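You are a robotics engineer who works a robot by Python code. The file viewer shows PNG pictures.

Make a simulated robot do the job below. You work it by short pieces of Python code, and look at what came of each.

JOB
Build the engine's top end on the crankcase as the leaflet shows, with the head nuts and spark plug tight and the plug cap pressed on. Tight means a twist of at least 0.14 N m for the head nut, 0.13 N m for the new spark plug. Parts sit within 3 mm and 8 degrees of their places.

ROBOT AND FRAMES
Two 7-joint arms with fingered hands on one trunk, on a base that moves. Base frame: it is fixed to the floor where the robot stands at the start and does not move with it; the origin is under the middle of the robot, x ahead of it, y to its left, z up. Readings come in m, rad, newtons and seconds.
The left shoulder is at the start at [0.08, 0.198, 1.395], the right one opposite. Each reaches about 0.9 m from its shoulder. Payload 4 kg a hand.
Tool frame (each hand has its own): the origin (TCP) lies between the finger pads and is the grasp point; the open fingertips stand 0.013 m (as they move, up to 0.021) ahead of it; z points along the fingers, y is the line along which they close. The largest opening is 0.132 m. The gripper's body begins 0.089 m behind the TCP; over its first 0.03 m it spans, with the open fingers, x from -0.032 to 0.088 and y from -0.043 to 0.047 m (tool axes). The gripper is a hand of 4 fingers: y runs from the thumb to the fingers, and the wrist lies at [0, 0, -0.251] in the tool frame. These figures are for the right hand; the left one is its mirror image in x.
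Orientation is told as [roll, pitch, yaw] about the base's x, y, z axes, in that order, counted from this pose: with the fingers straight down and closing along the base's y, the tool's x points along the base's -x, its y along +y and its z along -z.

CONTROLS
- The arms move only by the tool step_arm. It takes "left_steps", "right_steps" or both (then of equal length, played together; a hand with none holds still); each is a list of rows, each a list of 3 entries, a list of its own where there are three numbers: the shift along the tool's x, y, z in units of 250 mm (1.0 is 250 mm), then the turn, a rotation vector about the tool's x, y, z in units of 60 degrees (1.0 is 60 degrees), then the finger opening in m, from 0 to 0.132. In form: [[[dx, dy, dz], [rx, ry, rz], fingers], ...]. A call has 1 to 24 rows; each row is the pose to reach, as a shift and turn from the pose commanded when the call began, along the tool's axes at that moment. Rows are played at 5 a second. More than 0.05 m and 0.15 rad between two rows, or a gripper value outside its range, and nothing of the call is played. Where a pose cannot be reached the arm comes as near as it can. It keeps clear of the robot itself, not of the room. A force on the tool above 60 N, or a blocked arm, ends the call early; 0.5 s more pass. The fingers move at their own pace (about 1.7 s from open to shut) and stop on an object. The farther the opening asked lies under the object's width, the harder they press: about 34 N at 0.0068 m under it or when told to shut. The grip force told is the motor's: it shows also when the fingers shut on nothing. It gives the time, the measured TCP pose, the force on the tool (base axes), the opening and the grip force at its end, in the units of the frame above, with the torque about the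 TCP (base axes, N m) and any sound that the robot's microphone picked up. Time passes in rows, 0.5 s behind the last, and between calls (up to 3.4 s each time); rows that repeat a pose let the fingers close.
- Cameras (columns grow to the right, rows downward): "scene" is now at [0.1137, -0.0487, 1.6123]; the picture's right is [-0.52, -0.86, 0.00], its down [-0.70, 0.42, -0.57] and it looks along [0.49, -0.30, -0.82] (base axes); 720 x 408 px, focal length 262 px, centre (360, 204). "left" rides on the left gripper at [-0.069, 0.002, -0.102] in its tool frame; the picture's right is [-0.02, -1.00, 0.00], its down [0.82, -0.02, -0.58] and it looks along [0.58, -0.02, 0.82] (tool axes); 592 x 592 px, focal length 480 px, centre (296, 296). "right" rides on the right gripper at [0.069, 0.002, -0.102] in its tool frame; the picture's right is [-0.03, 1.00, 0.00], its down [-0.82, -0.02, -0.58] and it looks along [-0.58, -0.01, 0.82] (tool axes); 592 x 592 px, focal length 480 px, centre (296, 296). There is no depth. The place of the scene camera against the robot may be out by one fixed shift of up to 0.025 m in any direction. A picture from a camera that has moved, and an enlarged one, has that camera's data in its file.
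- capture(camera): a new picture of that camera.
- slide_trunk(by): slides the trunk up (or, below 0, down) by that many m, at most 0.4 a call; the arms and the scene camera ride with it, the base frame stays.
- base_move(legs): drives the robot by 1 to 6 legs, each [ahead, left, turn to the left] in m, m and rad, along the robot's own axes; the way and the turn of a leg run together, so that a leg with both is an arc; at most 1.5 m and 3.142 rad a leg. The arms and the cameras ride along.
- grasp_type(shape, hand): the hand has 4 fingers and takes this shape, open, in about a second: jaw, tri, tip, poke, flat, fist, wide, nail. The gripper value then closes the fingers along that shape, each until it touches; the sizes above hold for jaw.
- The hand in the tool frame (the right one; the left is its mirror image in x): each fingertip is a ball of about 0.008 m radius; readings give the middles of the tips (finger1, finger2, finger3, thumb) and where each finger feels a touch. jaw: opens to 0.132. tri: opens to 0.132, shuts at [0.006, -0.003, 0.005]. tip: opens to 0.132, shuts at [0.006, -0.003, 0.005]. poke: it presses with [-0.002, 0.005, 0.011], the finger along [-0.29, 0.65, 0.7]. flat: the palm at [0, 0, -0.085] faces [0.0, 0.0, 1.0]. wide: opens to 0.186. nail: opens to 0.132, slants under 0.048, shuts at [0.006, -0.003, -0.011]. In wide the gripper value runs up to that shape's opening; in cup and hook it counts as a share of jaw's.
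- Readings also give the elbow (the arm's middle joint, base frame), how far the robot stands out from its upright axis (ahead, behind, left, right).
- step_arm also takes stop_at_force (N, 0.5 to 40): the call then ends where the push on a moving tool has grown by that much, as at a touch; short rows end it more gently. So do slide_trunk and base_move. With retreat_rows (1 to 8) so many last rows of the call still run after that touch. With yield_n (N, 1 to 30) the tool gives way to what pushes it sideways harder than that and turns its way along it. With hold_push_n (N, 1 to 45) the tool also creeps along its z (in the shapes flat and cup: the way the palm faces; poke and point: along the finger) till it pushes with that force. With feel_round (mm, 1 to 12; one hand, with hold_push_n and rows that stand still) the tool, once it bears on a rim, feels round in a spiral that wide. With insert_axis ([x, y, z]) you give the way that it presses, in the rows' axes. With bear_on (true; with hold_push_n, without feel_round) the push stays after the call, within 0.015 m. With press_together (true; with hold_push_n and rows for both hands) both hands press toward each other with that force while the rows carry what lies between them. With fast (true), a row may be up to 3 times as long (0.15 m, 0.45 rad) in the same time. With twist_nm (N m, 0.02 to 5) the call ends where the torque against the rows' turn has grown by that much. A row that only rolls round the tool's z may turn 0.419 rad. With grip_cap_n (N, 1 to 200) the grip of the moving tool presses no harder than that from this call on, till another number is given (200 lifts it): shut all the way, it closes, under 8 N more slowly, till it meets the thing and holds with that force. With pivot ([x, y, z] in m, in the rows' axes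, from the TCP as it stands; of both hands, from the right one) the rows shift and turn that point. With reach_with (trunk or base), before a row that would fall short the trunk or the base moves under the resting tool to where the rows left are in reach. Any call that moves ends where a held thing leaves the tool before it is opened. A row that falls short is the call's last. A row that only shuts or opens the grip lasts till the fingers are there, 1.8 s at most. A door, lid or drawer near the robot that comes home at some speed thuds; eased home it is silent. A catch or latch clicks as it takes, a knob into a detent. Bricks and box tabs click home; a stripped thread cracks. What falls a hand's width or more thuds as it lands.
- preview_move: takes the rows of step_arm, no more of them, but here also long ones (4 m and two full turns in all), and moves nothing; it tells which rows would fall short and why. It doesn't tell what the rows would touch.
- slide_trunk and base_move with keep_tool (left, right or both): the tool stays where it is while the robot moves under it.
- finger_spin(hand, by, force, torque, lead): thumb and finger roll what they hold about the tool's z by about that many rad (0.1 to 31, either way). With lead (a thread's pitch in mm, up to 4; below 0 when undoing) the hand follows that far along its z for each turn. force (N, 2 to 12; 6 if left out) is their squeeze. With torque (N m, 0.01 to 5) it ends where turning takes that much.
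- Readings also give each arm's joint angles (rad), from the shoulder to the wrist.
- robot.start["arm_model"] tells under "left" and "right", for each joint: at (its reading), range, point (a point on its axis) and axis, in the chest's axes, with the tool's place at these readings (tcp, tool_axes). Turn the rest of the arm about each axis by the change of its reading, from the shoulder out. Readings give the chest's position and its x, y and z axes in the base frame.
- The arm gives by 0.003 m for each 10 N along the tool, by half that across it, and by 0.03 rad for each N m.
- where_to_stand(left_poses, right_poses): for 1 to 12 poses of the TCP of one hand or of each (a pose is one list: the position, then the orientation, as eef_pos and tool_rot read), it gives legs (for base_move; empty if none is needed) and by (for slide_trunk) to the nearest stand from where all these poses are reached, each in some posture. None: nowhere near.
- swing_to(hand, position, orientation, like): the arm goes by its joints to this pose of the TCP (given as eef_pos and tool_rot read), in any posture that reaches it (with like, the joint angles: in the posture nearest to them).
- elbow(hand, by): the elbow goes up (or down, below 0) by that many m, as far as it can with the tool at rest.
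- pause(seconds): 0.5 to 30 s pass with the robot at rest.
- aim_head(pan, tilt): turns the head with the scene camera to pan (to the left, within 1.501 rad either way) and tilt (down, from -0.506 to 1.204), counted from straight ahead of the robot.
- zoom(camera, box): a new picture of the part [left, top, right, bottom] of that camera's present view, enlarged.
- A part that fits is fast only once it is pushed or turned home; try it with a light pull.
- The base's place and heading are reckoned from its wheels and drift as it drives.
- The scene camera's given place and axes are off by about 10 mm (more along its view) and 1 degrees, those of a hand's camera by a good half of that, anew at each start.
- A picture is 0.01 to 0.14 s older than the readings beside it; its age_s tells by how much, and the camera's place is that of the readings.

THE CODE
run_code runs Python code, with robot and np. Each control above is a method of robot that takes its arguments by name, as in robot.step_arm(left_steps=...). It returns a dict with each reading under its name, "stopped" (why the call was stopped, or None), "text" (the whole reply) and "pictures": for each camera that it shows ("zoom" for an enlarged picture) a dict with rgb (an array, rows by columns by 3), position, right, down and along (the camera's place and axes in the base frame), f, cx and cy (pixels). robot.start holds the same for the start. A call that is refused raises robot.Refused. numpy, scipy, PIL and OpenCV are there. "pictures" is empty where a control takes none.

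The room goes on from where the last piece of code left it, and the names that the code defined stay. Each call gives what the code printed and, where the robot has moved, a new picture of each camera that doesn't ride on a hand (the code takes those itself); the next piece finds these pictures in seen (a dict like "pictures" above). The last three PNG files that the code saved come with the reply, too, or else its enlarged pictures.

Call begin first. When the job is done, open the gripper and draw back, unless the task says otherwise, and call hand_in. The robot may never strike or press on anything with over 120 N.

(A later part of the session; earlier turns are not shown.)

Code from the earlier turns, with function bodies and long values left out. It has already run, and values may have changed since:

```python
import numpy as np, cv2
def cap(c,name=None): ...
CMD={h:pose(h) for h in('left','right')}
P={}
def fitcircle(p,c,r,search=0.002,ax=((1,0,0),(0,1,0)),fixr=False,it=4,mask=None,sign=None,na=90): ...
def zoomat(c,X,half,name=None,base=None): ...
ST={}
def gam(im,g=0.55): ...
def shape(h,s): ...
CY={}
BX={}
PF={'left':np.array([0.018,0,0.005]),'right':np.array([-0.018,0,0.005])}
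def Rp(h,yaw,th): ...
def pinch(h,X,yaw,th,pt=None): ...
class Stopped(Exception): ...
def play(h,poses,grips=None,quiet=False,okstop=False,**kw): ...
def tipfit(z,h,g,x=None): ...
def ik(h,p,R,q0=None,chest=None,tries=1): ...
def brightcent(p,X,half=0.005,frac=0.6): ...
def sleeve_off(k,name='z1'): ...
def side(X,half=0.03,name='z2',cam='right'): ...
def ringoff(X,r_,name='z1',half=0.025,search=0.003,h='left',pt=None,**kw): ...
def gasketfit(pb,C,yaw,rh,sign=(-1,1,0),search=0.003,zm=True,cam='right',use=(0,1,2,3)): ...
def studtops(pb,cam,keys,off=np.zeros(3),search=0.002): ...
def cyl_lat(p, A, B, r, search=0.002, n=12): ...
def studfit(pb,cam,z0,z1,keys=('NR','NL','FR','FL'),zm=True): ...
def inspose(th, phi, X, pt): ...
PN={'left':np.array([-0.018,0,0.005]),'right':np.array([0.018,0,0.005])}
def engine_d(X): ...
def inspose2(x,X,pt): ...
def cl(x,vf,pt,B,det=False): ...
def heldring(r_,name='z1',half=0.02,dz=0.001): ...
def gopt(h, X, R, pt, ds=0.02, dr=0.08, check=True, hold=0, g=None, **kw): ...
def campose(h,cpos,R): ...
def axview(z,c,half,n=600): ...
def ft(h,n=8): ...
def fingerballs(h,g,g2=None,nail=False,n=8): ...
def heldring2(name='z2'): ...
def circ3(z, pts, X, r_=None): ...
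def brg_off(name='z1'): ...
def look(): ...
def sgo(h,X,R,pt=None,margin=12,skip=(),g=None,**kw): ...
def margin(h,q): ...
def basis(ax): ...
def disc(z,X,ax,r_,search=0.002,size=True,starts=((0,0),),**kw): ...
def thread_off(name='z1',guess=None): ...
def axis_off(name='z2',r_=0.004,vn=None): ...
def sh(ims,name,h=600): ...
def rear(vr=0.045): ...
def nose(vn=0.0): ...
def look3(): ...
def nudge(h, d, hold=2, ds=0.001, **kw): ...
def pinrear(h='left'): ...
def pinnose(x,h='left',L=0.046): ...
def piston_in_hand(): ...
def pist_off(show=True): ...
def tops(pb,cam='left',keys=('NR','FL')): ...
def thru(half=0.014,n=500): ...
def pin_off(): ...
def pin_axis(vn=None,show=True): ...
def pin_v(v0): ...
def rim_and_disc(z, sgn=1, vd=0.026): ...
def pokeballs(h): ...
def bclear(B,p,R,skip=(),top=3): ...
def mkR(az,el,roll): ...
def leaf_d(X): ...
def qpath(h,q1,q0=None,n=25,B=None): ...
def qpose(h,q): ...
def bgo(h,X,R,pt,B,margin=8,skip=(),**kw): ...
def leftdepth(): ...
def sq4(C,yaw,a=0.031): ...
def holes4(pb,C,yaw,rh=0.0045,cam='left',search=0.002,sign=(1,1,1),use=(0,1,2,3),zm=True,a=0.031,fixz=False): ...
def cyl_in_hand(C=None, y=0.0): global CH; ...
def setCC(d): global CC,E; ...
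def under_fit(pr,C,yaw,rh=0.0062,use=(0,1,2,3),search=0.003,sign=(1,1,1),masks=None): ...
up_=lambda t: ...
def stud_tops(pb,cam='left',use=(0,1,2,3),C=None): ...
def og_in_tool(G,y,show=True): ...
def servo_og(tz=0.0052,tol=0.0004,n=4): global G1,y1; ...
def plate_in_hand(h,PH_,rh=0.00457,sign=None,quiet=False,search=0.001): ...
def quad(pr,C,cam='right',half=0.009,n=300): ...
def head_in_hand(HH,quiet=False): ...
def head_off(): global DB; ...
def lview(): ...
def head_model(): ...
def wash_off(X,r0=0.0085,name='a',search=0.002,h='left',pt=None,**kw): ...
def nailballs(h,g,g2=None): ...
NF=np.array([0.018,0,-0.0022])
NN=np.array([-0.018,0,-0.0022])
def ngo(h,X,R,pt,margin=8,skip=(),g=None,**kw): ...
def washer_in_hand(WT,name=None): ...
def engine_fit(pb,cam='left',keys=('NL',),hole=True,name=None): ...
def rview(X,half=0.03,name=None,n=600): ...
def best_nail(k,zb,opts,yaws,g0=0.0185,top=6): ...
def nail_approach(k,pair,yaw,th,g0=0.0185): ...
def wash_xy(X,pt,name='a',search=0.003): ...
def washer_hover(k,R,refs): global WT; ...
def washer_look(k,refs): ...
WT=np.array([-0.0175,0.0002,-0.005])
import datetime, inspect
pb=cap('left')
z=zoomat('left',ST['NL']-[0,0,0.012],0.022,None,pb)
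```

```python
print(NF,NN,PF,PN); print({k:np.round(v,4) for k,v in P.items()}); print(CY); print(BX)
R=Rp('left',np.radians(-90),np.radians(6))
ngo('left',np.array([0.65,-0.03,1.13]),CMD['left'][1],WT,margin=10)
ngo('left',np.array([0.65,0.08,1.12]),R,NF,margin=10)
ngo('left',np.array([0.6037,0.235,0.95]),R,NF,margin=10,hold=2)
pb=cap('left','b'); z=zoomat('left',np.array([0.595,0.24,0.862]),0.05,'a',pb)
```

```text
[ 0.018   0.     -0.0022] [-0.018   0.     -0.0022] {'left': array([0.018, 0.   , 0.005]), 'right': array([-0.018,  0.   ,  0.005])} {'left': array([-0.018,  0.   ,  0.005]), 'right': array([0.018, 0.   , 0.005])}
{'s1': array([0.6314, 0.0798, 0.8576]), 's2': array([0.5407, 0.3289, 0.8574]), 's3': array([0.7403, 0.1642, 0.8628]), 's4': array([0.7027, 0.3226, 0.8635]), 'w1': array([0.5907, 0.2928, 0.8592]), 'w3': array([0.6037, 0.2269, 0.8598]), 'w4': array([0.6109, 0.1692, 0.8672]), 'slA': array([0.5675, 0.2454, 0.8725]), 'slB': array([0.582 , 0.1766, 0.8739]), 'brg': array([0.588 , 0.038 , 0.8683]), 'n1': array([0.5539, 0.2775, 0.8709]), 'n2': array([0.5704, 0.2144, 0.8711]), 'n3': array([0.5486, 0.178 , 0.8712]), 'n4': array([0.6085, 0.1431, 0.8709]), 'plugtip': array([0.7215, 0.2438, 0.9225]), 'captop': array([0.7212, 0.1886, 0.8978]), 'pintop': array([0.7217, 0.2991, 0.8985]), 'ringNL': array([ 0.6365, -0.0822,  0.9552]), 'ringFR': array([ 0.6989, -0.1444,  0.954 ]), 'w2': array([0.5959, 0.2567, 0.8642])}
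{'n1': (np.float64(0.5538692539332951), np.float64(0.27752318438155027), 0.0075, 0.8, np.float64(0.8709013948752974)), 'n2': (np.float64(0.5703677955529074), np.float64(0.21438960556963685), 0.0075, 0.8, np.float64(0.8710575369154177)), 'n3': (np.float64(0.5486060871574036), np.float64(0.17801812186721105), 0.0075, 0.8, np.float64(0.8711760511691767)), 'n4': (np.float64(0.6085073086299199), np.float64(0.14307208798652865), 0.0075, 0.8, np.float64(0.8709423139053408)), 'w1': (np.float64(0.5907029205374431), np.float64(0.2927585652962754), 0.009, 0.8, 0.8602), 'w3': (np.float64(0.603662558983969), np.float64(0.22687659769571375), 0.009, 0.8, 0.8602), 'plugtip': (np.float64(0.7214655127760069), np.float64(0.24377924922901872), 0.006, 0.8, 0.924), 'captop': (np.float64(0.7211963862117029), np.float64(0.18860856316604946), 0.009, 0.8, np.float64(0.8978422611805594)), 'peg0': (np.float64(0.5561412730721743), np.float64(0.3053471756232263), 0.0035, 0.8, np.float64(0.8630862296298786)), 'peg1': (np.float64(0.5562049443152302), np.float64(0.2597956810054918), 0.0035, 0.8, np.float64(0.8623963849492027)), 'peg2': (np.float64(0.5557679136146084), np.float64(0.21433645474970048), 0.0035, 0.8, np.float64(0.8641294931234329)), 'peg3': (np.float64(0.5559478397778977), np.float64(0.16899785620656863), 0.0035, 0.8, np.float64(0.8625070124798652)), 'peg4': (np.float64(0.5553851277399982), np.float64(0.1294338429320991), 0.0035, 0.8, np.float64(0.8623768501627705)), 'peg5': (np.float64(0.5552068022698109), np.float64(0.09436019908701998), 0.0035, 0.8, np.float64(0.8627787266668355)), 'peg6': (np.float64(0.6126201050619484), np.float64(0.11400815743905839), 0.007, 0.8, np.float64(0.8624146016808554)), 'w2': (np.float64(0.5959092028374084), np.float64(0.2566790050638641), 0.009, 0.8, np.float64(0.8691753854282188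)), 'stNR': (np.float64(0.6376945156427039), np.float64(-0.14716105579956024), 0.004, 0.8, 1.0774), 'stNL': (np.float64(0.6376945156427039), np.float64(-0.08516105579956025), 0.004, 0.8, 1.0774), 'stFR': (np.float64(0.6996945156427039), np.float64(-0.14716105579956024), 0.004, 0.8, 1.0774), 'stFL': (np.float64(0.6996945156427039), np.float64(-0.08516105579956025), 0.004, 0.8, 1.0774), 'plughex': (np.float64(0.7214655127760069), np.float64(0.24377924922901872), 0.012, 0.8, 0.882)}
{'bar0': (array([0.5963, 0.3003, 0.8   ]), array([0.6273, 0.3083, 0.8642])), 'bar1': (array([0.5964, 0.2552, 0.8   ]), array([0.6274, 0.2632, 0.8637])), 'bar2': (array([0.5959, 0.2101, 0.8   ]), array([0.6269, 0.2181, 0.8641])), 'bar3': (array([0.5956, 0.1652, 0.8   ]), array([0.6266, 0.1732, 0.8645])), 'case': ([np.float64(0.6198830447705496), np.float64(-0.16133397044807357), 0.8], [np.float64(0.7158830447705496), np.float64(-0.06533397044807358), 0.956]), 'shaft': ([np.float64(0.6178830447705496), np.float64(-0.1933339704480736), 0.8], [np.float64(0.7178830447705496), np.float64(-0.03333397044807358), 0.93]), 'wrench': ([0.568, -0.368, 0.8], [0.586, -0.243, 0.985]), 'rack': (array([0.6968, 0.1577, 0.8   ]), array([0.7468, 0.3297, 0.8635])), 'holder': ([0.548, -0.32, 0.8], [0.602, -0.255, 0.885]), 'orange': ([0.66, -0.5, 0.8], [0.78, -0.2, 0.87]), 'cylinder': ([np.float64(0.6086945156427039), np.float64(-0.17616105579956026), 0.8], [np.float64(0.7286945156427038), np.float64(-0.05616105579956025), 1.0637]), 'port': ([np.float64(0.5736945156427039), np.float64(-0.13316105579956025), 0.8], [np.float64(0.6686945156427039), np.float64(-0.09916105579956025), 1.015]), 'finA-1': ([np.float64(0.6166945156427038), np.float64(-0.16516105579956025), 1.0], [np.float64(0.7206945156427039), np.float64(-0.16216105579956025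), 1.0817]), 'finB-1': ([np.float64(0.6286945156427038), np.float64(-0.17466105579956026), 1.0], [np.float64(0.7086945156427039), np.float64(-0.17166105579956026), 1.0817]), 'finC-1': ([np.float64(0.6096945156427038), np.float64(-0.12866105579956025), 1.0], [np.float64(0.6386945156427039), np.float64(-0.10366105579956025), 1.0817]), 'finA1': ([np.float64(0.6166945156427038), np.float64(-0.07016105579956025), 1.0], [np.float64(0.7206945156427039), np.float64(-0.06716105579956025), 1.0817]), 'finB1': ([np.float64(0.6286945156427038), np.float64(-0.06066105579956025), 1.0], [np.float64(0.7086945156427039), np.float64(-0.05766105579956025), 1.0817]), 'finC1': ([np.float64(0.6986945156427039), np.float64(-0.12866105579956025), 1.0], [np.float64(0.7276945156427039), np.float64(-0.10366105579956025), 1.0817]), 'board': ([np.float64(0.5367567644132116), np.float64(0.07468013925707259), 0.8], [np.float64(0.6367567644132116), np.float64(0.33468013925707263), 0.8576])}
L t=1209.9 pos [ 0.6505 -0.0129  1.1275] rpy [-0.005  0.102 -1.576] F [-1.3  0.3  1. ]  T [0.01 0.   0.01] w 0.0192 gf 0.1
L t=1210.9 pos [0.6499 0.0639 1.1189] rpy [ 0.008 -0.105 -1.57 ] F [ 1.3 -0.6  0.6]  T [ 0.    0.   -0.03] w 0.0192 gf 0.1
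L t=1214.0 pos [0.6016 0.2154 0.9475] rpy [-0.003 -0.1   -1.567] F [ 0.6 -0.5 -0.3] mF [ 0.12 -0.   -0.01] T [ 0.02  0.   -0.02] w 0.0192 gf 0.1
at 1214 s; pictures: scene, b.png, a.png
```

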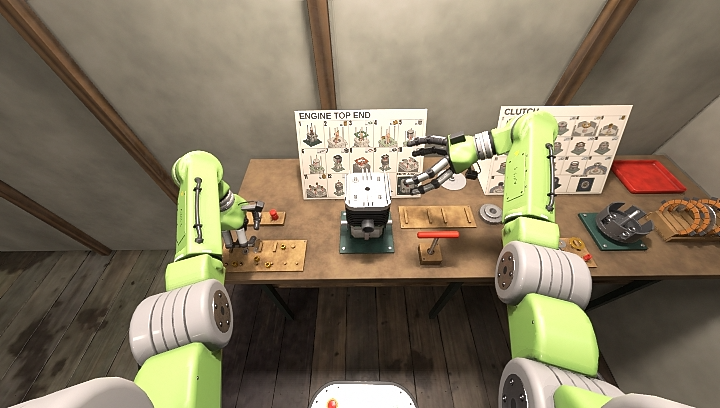

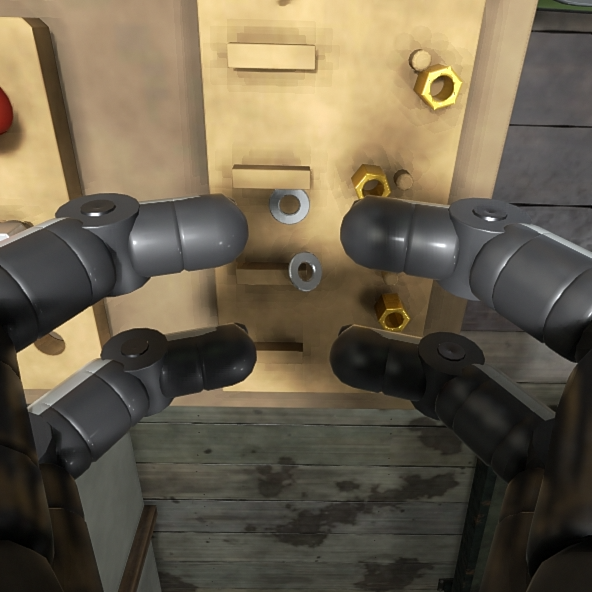

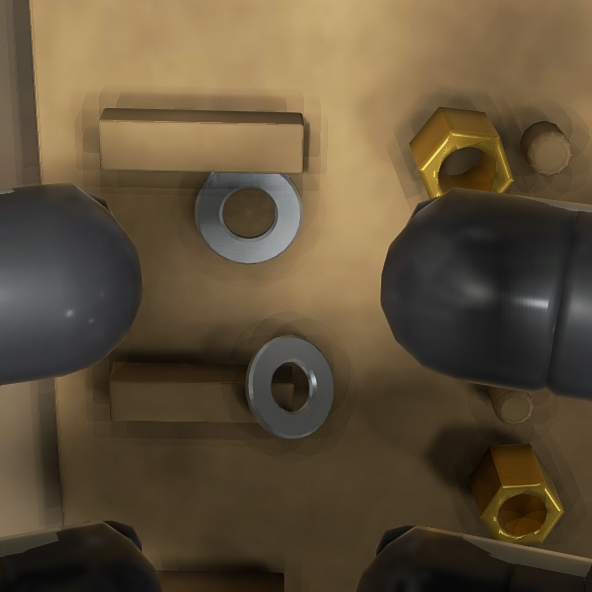

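```python
CY.pop('w1',None)
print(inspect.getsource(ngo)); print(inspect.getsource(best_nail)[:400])
for o in best_nail('w3',np.arange(-110,-70,2),[('far',t) for t in (4,6,8,10,13,16)],top=14): print(o)
c,d=wash_xy(np.array([0.6037,0.2269,0.860]),NF,name=None,search=0.002)
```

```text
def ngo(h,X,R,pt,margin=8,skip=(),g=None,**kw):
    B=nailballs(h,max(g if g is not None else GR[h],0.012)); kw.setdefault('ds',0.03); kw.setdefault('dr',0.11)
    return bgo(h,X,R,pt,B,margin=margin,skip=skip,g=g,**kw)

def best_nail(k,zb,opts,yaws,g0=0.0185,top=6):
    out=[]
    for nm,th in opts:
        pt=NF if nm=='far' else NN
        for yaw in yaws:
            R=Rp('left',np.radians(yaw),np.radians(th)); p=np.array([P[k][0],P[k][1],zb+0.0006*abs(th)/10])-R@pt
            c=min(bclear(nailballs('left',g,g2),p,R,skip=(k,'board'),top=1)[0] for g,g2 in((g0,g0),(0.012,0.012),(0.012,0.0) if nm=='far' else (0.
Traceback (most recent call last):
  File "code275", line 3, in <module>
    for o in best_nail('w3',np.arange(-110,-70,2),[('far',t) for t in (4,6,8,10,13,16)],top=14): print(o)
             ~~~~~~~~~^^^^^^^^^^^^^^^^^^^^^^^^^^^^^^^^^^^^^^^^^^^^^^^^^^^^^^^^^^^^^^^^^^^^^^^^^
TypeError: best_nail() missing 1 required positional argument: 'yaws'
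at 1214 s; pictures: none, as the robot has not moved
```

```python
for o in best_nail('w3',0.8576,[('far',t) for t in (4,6,8,10,13,16)],np.arange(-110,-70,2),top=14): print(o)
c,d=wash_xy(np.array([0.6037,0.2269,0.860]),NF,name=None,search=0.002)
for th in (6,10,13):
  for yaw in (-94,-90):
    R=Rp('left',np.radians(yaw),np.radians(th)); p=np.array([P['w3'][0],P['w3'][1],0.8576+0.0006*th/10])-R@NF
    print(th,yaw,[bclear(nailballs('left',g,g2),p,R,skip=('w3','board'),top=3) for g,g2 in((0.0185,0.0185),(0.012,0.0))])
```

```text
(2.4, 'bar2', 'far', 16, np.int64(-94))
(1.9, 'n2', 'far', 16, np.int64(-92))
(1.9, 'bar2', 'far', 13, np.int64(-94))
(1.8, 'bar2', 'far', 16, np.int64(-96))
(1.5, 'bar2', 'far', 10, np.int64(-94))
(1.4, 'bar2', 'far', 13, np.int64(-96))
(1.2, 'n2', 'far', 13, np.int64(-92))
(1.2, 'bar2', 'far', 16, np.int64(-98))
(1.2, 'bar2', 'far', 8, np.int64(-94))
(0.9, 'bar2', 'far', 10, np.int64(-96))
(0.8, 'n2', 'far', 16, np.int64(-90))
(0.8, 'bar2', 'far', 13, np.int64(-98))
(0.7, 'n2', 'far', 6, np.int64(-94))
(0.6, 'bar2', 'far', 16, np.int64(-100))
washer [0.6035 0.2265 0.86  ] inner [0.6032 0.2267 0.86  ] 4.86 off [  1.78  -7.36 -88.26]
6 -94 [[(0.7, 'n2'), (0.8, 'bar2'), (7.7, 'n3')], [(0.9, 'n2'), (1.1, 'bar2'), (11.2, 'bar3')]]
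6 -90 [[(-1.6, 'n2'), (2.0, 'bar2'), (7.1, 'n3')], [(-1.3, 'n2'), (2.0, 'bar2'), (9.7, 'peg2')]]
10 -94 [[(1.5, 'bar2'), (1.6, 'n2'), (10.1, 'n3')], [(1.7, 'bar2'), (1.9, 'n2'), (11.0, 'w2')]]
10 -90 [[(-0.6, 'n2'), (2.6, 'bar2'), (9.2, 'peg2')], [(-0.3, 'n2'), (2.6, 'bar2'), (10.5, 'peg2')]]
13 -94 [[(1.9, 'bar2'), (2.3, 'n2'), (11.2, 'w2')], [(2.1, 'bar2'), (2.6, 'n2'), (10.5, 'w2')]]
13 -90 [[(0.1, 'n2'), (3.1, 'bar2'), (9.8, 'peg2')], [(0.5, 'n2'), (3.1, 'bar2'), (11.1, 'peg2')]]
at 1214 s; pictures: 2586_zoom.png
```

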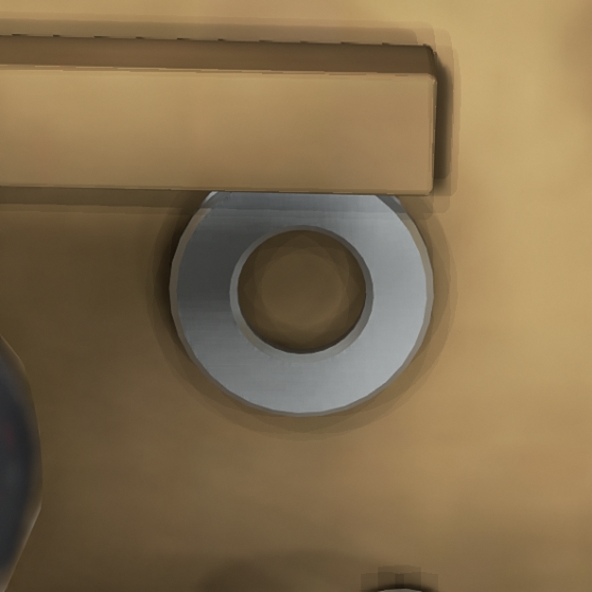

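```python
P['w3']=np.array([0.6035,0.2267,0.860]); R=Rp('left',np.radians(-94),np.radians(10)); pt=NF
ngo('left',P['w3']+[0,0,0.022],R,pt,margin=4,g=0.0185,ds=0.012,hold=2)
c,d=wash_xy(P['w3'],pt,name=None,search=0.002)
nudge('left',[d[0],d[1],d[2]+0.009],ds=0.004,hold=2,stop_at_force=2,quiet=True); c,d=wash_xy(P['w3'],pt,name=None,search=0.002)
nudge('left',[d[0],d[1],d[2]+0.003],ds=0.002,hold=2,stop_at_force=2); c,d=wash_xy(P['w3'],pt,search=0.002); cap('left','b');
```

```text
L t=1215.7 pos [0.6027 0.2098 0.8862] rpy [-0.003 -0.175 -1.641] F [-0.1  0.2  0. ] mF [-0.12 -0.11 -0.18] T [-0.04  0.   -0.06] w 0.0193 gf 0.0
washer [0.6027 0.2275 0.86  ] inner [0.603  0.2275 0.86  ] 4.88 off [ -1.43  -0.38 -25.07]
washer [0.6037 0.2269 0.86  ] inner [0.6039 0.2269 0.86  ] 4.79 off [ 0.   -0.46 -8.27]
L t=1218.5 pos [0.6026 0.208  0.865 ] rpy [-0.003 -0.175 -1.641] F [ 0.7 -0.4 -0.7] mF [ 0.04  0.23 -0.14] T [-0.    0.02 -0.01] w 0.0193 gf 0.1
washer [0.6033 0.2265 0.86  ] inner [0.6035 0.2265 0.86  ] 4.81 off [-0.43  0.43 -4.09]
at 1219 s; pictures: scene, a.png, b.png
```

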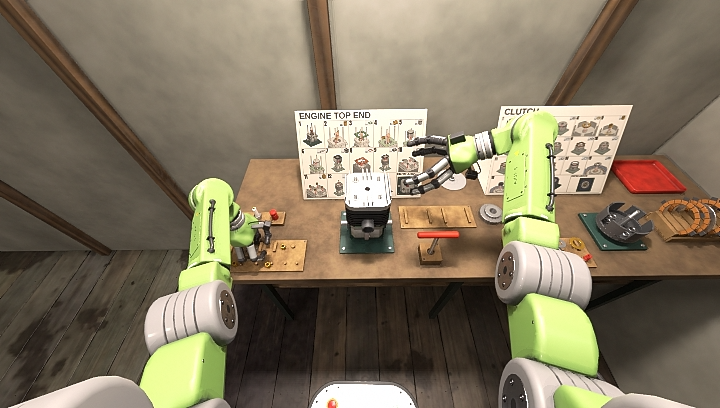

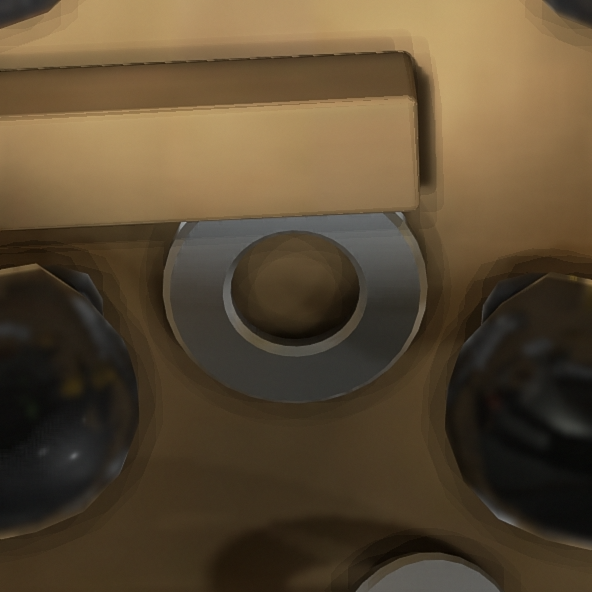

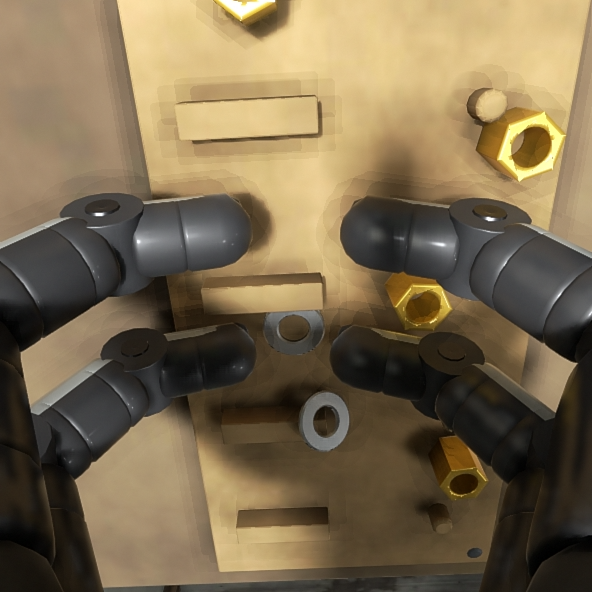

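```python
nudge('left',[-0.0003,0.0002,-0.004],ds=0.001,hold=1,stop_at_force=2.5)
play('left',[CMD['left']]*8,hold_push_n=3)
c,d=wash_xy(P['w3'],pt,search=0.002); cap('left','b');
```

```text
L t=1219.9 pos [0.6016 0.2077 0.8609] rpy [-0.003 -0.175 -1.641] F [-0.7  0.2 -1.2]  T [-0.04  0.02  0.02] w 0.0193 gf 0.1
   (cmd reset; err 0.0029 0.003)
L t=1222.0 pos [0.6021 0.2087 0.86  ] rpy [ 0.    -0.172 -1.641] F [-0.8 -1.   4. ] mF [-0.42 -0.18  2.46] T [ 0.06 -0.01  0.02] w 0.0185 gf 0.2
   | left_touch: [-, [0.0228, 0.0117, -0.0031], [0.0234, -0.0114, -0.0033], -]
washer [0.6033 0.2277 0.86  ] inner [0.6034 0.2273 0.86  ] 4.51 off [-0.14  1.29  1.02]
at 1222 s; pictures: scene, a.png, b.png
```

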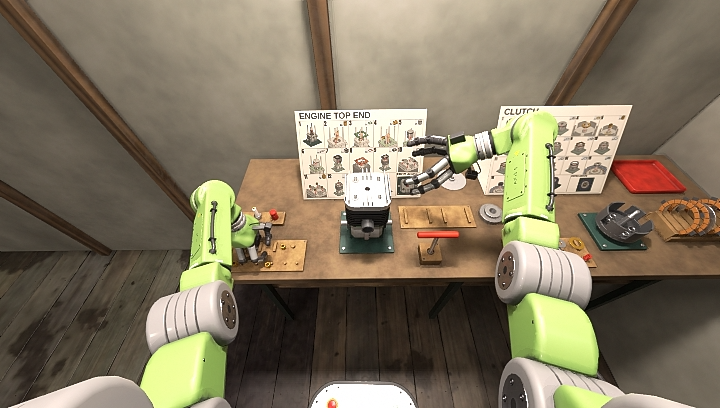

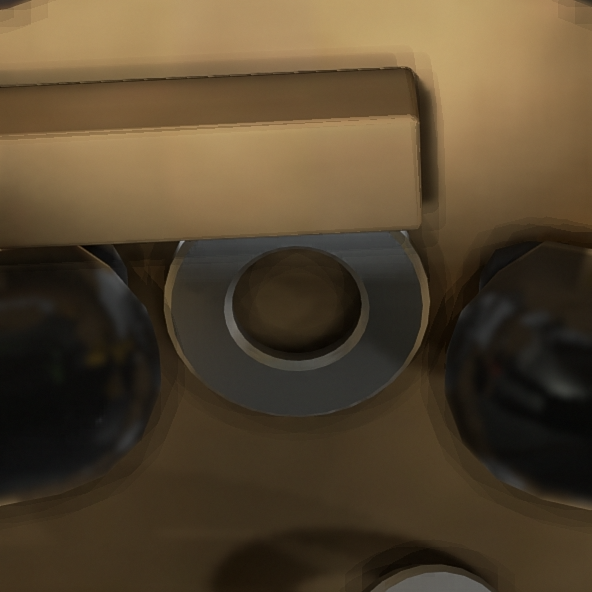

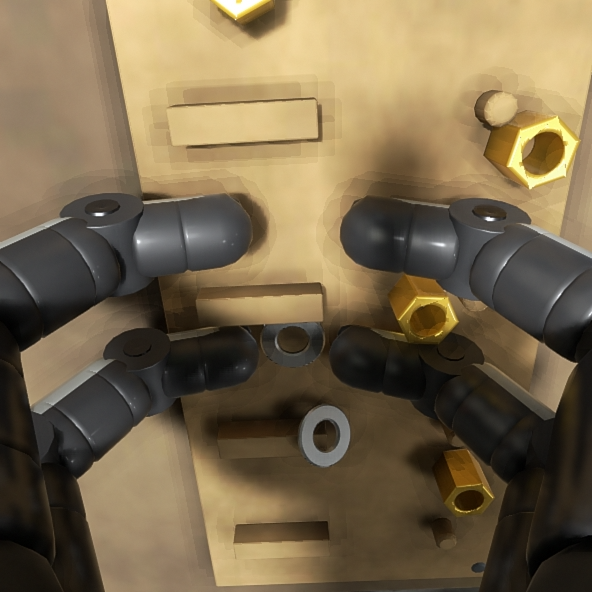

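```python
play('left',[CMD['left']]*4,0.0,hold_push_n=3,grip_cap_n=5)
cap('left','b')
nudge('left',[0,0.001,0.008],ds=0.004,hold=0,quiet=True); nudge('left',[0,0,0.016],ds=0.008,hold=2)
WT=np.array([0.018,0,-0.005])
x,pb,z=washer_in_hand(WT,'a')
```

```text
(cmd reset; err 0.0005 0.003)
L t=1223.9 pos [0.6016 0.2085 0.8601] rpy [-0.002 -0.174 -1.642] F [-0.7 -0.5  1.7] mF [-0.62 -0.11  2.94] T [ 0.04  0.02 -0.01] w 0.0027 gf 4.9
   | left_touch: [-, [0.0189, 0.0082, -0.0034], [0.0204, -0.008, -0.0042], -]
L t=1225.8 pos [0.602  0.2092 0.8819] rpy [-0.002 -0.175 -1.641] F [-0.6 -0.2 -0.1] mF [-0.62 -0.06  0.15] T [-0.01 -0.    0.03] w 0.0022 gf 5.3
   | left_touch: [-, [0.0193, 0.0076, -0.0032], [0.0186, -0.0083, -0.0032], -]
washer in tool [18.72  0.37 -5.  ] e 0.012 inner [19.03  0.34 -5.  ] 5.22
at 1226 s; pictures: scene, b.png, a.png
```

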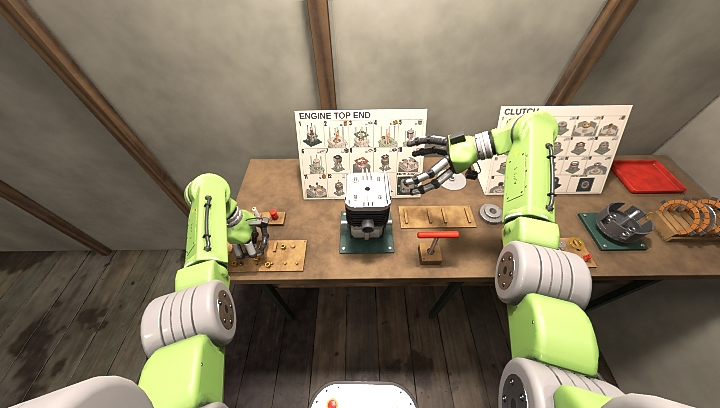

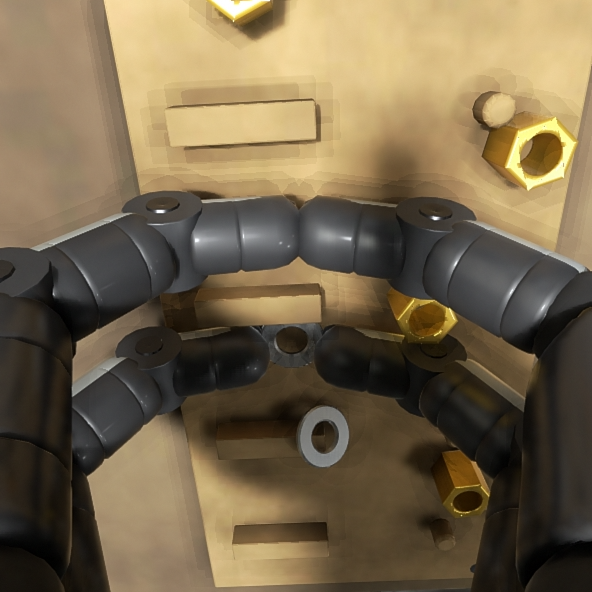

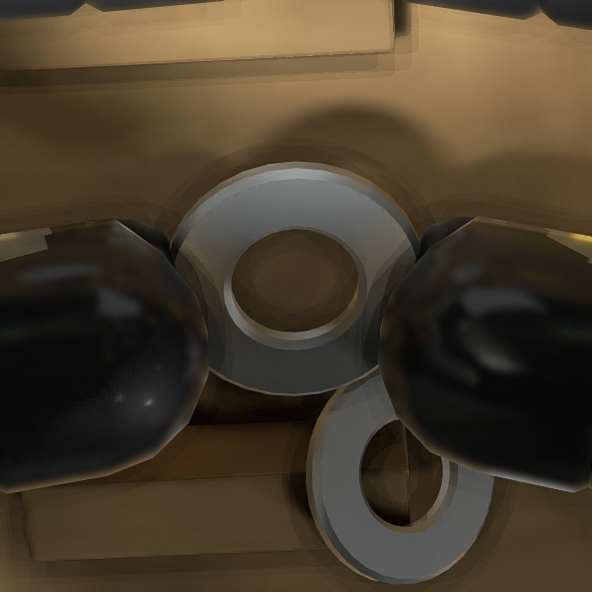

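```python
tp,tR=pb['tool']
from scipy.spatial.transform import Rotation as Rot
for tilt in (0,5,10,15,20):
    A=tR@Rot.from_euler('y',-np.radians(tilt)).as_matrix()
    for sg in (1,-1):
        A=tR@Rot.from_euler('y',sg*np.radians(tilt)).as_matrix()
        mk=lambda t:np.abs(np.cos(t))>0.45
        c,rr,e=fitcircle(z,tp+tR@x,0.0085,0.0008,ax=(A[:,0],A[:,1]),mask=mk,sign=(-1,-1,-1))
        print(sg*tilt,'normal',A[:,2].round(2),(tR.T@(c-tp)*1e3).round(2),'%.2f e %.3f'%(rr*1e3,e*1e3))
```

```text
0 normal [-0.01 -0.17 -0.98] [19.17  0.24 -5.  ] 8.08 e 0.007
0 normal [-0.01 -0.17 -0.98] [19.17  0.24 -5.  ] 8.08 e 0.007
5 normal [-0.01 -0.09 -1.  ] [18.13  0.25 -4.95] 8.50 e 0.014
-5 normal [-0.02 -0.26 -0.97] [18.72 -0.01 -5.  ] 9.22 e 0.022
10 normal [-0. -0. -1.] [18.18  1.01 -4.9 ] 8.69 e 0.028
-10 normal [-0.03 -0.34 -0.94] [19.    0.32 -4.95] 8.29 e 0.027
15 normal [ 0.    0.09 -1.  ] [18.05 -0.1  -4.82] 8.52 e 0.016
-15 normal [-0.03 -0.42 -0.91] [18.54  1.1  -5.05] 8.46 e 0.018
20 normal [ 0.01  0.17 -0.98] [18.03  0.27 -4.75] 8.71 e 0.019
-20 normal [-0.04 -0.5  -0.87] [18.4   1.02 -5.12] 8.21 e 0.038
at 1226 s; pictures: none, as the robot has not moved
```

```python
print(CMD['right'][0])
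nudge('right',[0.0,-0.05,0.015],ds=0.015,hold=1)
print(campose('right') if False else '')
```

```text
[ 0.6904 -0.2328  1.1236]
R t=1227.1 pos [ 0.6916 -0.2828  1.1376] rpy [ 0.003 -1.049  1.396] F [ 0.9  0.  -0.2]  T [ 0.02 -0.01 -0.01] w 0.1202 gf 0.1
   | left_touch: [-, [0.0188, 0.008, -0.0031], [0.0196, -0.0083, -0.0033], -]
at 1227 s; pictures: scene
```

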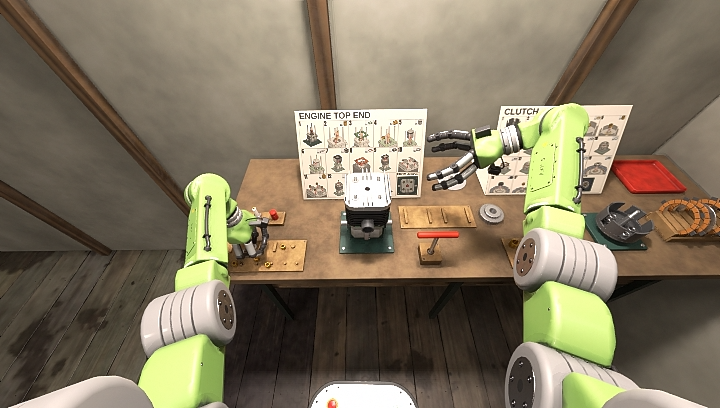

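```python
CY.pop('w3',None)
WT=np.array([0.0186,0.0003,-0.005]); RPR=Rp('left',-np.pi/2,np.radians(10)); k='FR'
p=ST[k]+[0,0,-0.002]-RPR@WT
print(bclear(nailballs('left',0.012,0.0),p,RPR,skip=('stFR',),top=5), bclear(nailballs('left',0.0,0.012),p,RPR,skip=('stFR',),top=5), bclear(nailballs('left',0.02),p,RPR,skip=('stFR',),top=5))
ngo('left',np.array([0.61,0.2,0.96]),RPR,WT,margin=10)
ngo('left',np.array([0.63,0.14,1.0]),RPR,WT,margin=10)
ngo('left',np.array([0.65,0.08,1.12]),RPR,WT,margin=10)
ngo('left',ST[k]+[0,0,0.04],RPR,WT,margin=8,ds=0.025)
ngo('left',ST[k]+[0,0,0.018],RPR,WT,margin=4,ds=0.008,hold=2)
pb=cap('left','b'); tp,tR=pb['tool']
z=zoomat('left',tp+tR@WT,0.03,None,pb); sh([gam(z['rgb'],0.5),rview(ST[k])],'a')
```

```text
[(1.7, 'finB-1'), (7.3, 'finA-1'), (8.4, 'cylinder'), (9.8, 'finC1'), (15.6, 'stNR')] [(1.7, 'finB-1'), (7.3, 'finA-1'), (8.4, 'cylinder'), (9.8, 'finC1'), (20.3, 'stNR')] [(1.7, 'finB-1'), (7.3, 'finA-1'), (8.4, 'cylinder'), (9.8, 'finC1'), (12.2, 'stNR')]
L t=1228.3 pos [0.6106 0.1807 0.9588] rpy [ 0.006 -0.175 -1.57 ] F [-0.   0.9  0. ]  T [-0.01 -0.    0.05] w 0.0022 gf 5.0
   | left_touch: [-, [0.0199, 0.0072, -0.0025], [0.0197, -0.0074, -0.0022], -]
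L t=1229.6 pos [0.6279 0.1208 0.9972] rpy [-0.003 -0.173 -1.57 ] F [ 0.7  0.2 -0.2]  T [-0.01 -0.01  0.  ] w 0.0022 gf 5.1
   | left_touch: [-, [0.0194, 0.0071, -0.0026], [0.0195, -0.0084, -0.003], -]
L t=1231.2 pos [0.6503 0.0607 1.119 ] rpy [-0.003 -0.173 -1.57 ] F [-0.1 -0.6 -0.4]  T [-0.01  0.01 -0.02] w 0.0022 gf 4.9
   | left_touch: [-, [0.0189, 0.0083, -0.003], [0.0193, -0.0087, -0.0029], -]
L t=1234.2 pos [ 0.6995 -0.168   1.116 ] rpy [ 0.    -0.175 -1.57 ] F [-0.1  0.8  0.5]  T [-0.01 -0.02  0.  ] w 0.0022 gf 5.3
   | left_touch: [-, [0.0189, 0.0089, -0.0032], [0.0193, -0.0082, -0.0027], -]
L t=1235.3 pos [ 0.6995 -0.1644  1.0935] rpy [ 0.    -0.175 -1.57 ] F [ 0.7 -0.4  0.4] mF [ 0.17  0.32 -0.72] T [-0.04  0.    0.  ] w 0.0022 gf 4.9
   | left_touch: [-, [0.0189, 0.009, -0.0029], [0.0191, -0.0075, -0.003], -]
at 1235 s; pictures: scene, b.png, a.png
```

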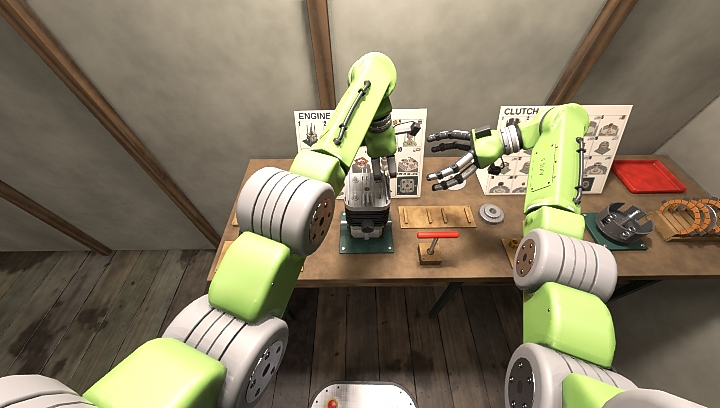

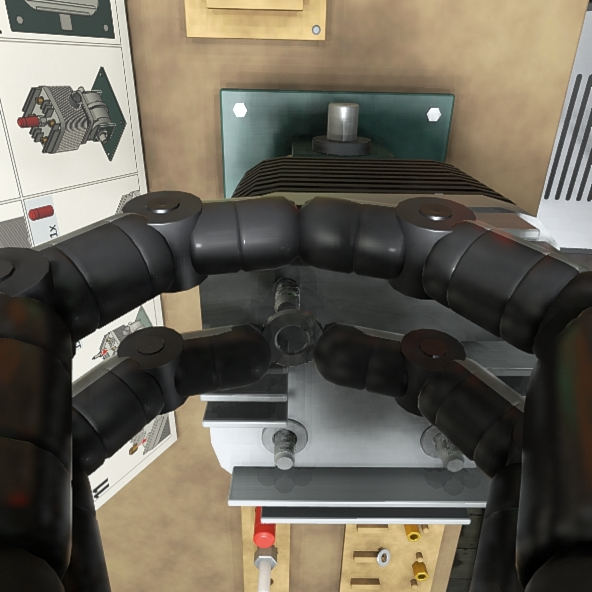

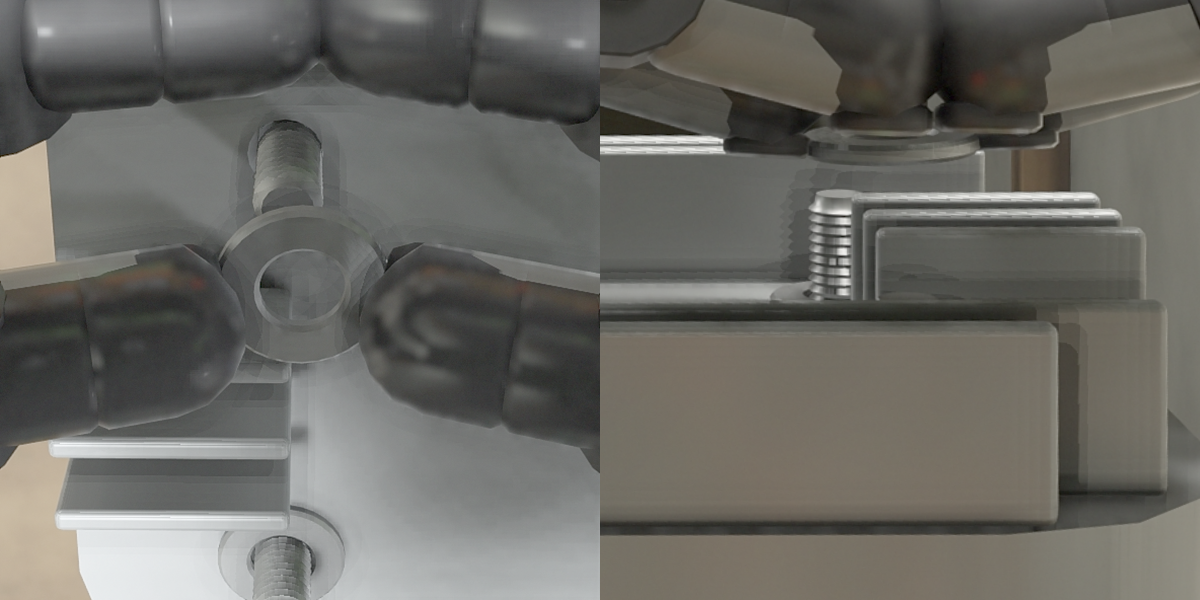

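```python
def washer_look(k,refs,hole=False):
    pb=cap('left'); o=engine_fit(pb,keys=refs,hole=hole); tp,tR=pb['tool']; d=ST[k]+o-(tp+tR@WT); print('to go',d*1e3)
    z=zoomat('left',tp+tR@WT,0.014,None,pb); sh([gam(z['rgb'],0.5),rview(ST[k])],'a'); return d
RPR=Rp('left',-np.pi/2,np.radians(12))
ngo('left',ST[k]+[0,0,0.015],RPR,WT,margin=4,ds=0.008,hold=2)
d=washer_look(k,('FL','NL'))
assert np.hypot(d[0],d[1])<0.005 and -0.019<d[2]<-0.009
nudge('left',[d[0],d[1],d[2]+0.0055],ds=0.002,hold=2,stop_at_force=2.5)
d=washer_look(k,('FL','NL'))
```

```text
L t=1236.0 pos [ 0.7001 -0.1671  1.0903] rpy [ 0.006 -0.212 -1.576] F [ 0.8 -0.6 -1.2] mF [-0.1  -0.2   0.22] T [-0.01 -0.02  0.  ] w 0.0022 gf 4.5
   | left_touch: [-, [0.0187, 0.0091, -0.0026], [0.0187, -0.0074, -0.0036], -]
engine off [ 1.87  0.38 -0.57] res 0.17 [('FL', 2.95, 0.01), ('NL', 2.95, 0.009)]
to go [  1.5779   1.0044 -14.7772]
L t=1237.7 pos [ 0.6994 -0.1657  1.0815] rpy [ 0.006 -0.212 -1.576] F [ 0.2 -0.9  0.2] mF [ 0.03 -0.29 -0.19] T [-0.01  0.04  0.  ] w 0.0022 gf 5.1
   | left_touch: [-, [0.0191, 0.0096, -0.0031], [0.0188, -0.0089, -0.0039], -]
engine off [-0.08  0.83 -0.47] res 0.11 [('FL', 2.95, 0.008), ('NL', 2.95, 0.008)]
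to go [-0.2425 -0.2229 -5.651 ]
at 1238 s; pictures: scene, a.png
```

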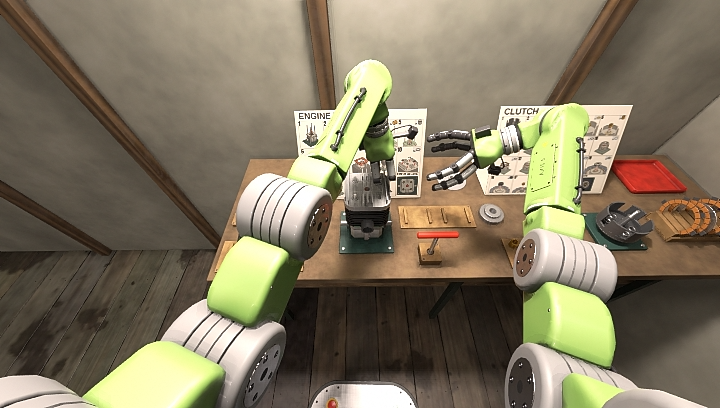

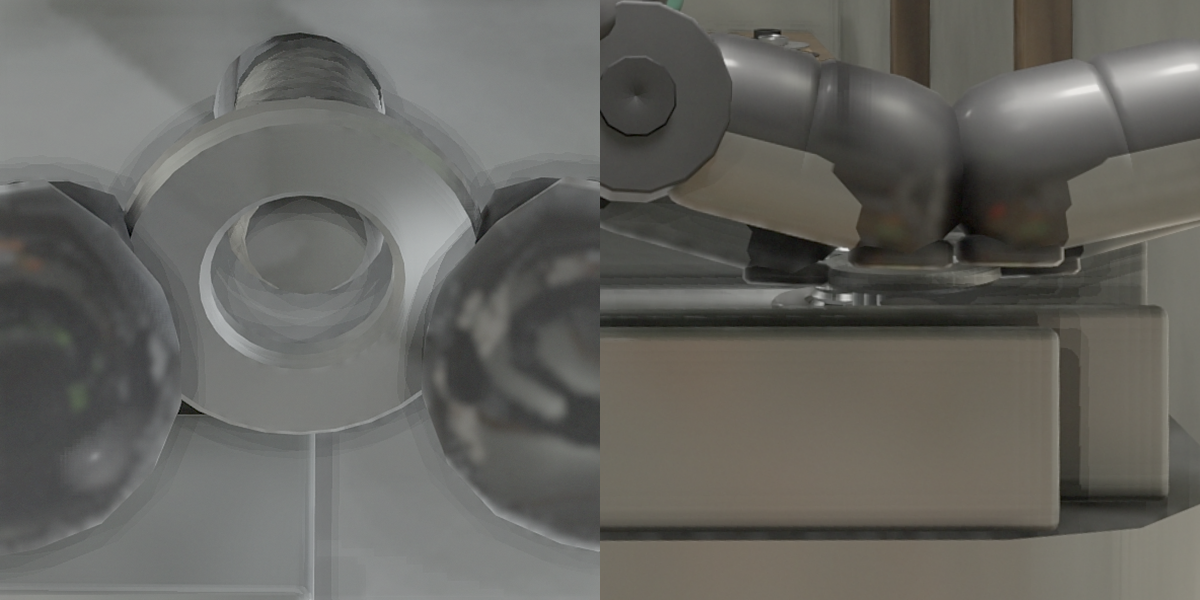

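```python
nudge('left',[-0.0002,0.0002,-0.003],ds=0.0008,stop_at_force=3)
d=washer_look(k,('FL','NL'))
```

```text
L t=1239.0 pos [ 0.6995 -0.1662  1.0803] rpy [ 0.006 -0.212 -1.576] F [-0.7  0.3  0.4] mF [-0.04  0.39  0.48] T [0.03 0.03 0.02] w 0.0022 gf 5.2
   | left_touch: [-, [0.0187, 0.0095, -0.0038], [0.0185, -0.0077, -0.0031], -]
engine off [0.43 0.17 1.42] res 0.13 [('FL', 3.0, 0.01), ('NL', 3.0, 0.01)]
to go [ 0.0112 -0.1086 -2.2434]
at 1239 s; pictures: scene, a.png
```

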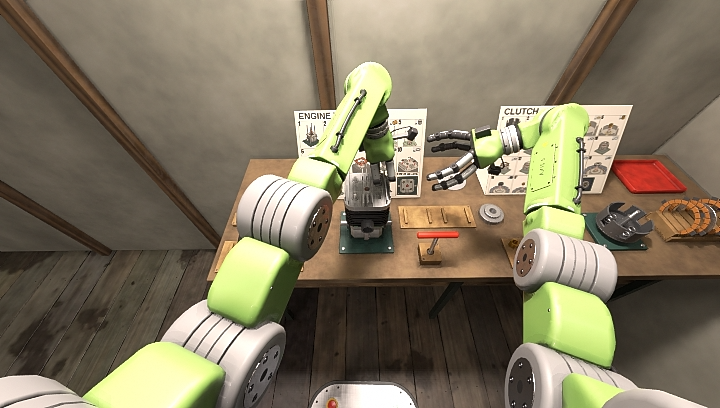

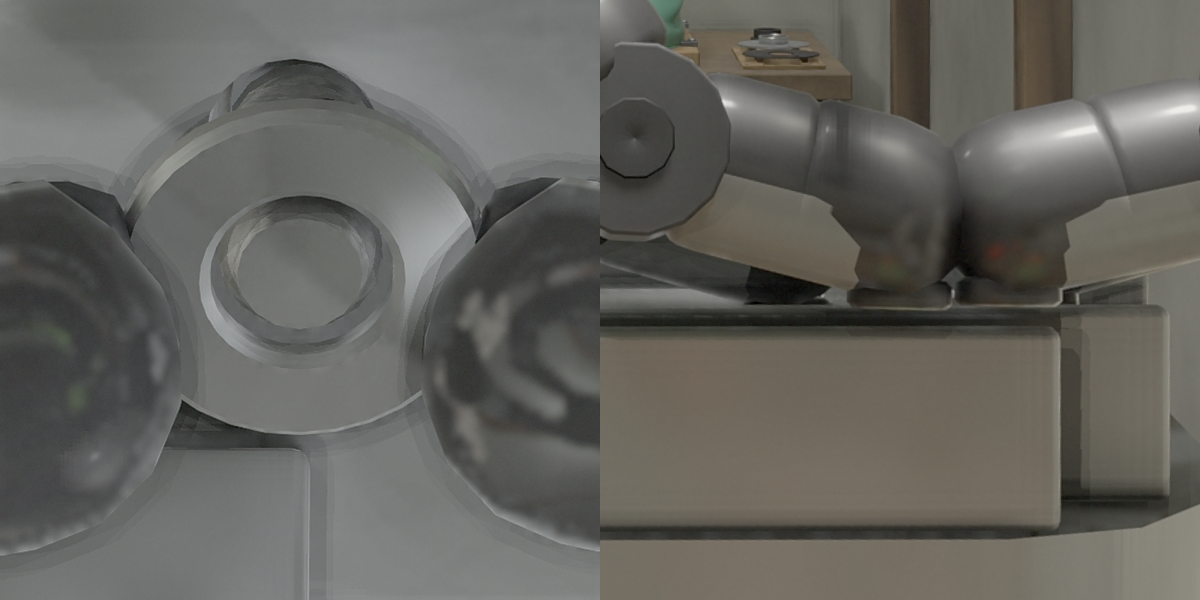

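```python
nudge('left',[0,0.0006,-0.0035],ds=0.0007,stop_at_force=3)
d=washer_look(k,('FL','NL'))
```

```text
L t=1240.8 pos [ 0.6998 -0.166   1.0744] rpy [ 0.006 -0.212 -1.576] F [ 0.4 -0.8  0.2] mF [ 0.11 -0.25 -0.07] T [ 0.02 -0.01 -0.03] w 0.0022 gf 5.2
   | left_touch: [-, [0.0185, 0.0087, -0.0029], [0.0196, -0.0074, -0.0029], -]
engine off [ 0.69  0.51 -0.37] res 0.05 [('FL', 2.95, 0.01), ('NL', 2.95, 0.012)]
to go [ 0.3398 -0.3311  1.3763]
at 1241 s; pictures: scene, a.png
```

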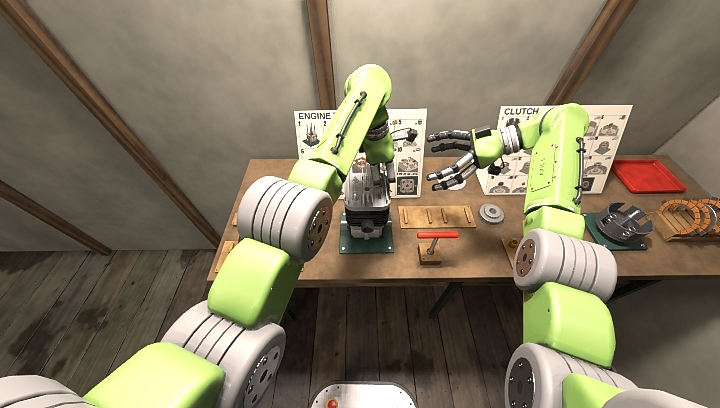

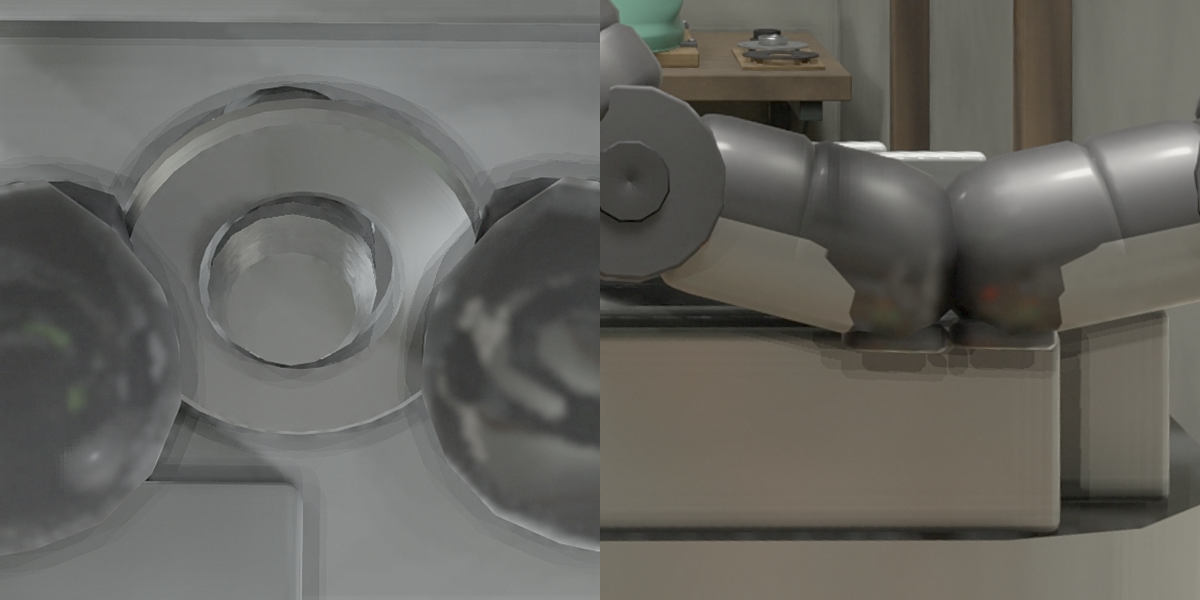

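```python
play('left',[CMD['left']]*2,0.020)
nudge('left',[0,0,0.035],ds=0.005)
pb=cap('left','b'); z=zoomat('left',ST['FR']-[0,0,0.012],0.022,None,pb); sh([gam(z['rgb'],0.6),rview(ST['FR'])],'a')
```

```text
L t=1242.0 pos [ 0.6998 -0.1659  1.0743] rpy [ 0.006 -0.212 -1.576] F [-0.6  0.5  0.9] mF [0.18 0.32 0.07] T [ 0.02 -0.01  0.01] w 0.0182 gf 0.0
L t=1243.9 pos [ 0.7003 -0.1651  1.1105] rpy [ 0.006 -0.212 -1.576] F [-0.2 -0.7  0.4] mF [ 0.04  0.49 -0.13] T [-0.01 -0.    0.  ] w 0.0182 gf 0.1
at 1244 s; pictures: scene, b.png, a.png
```

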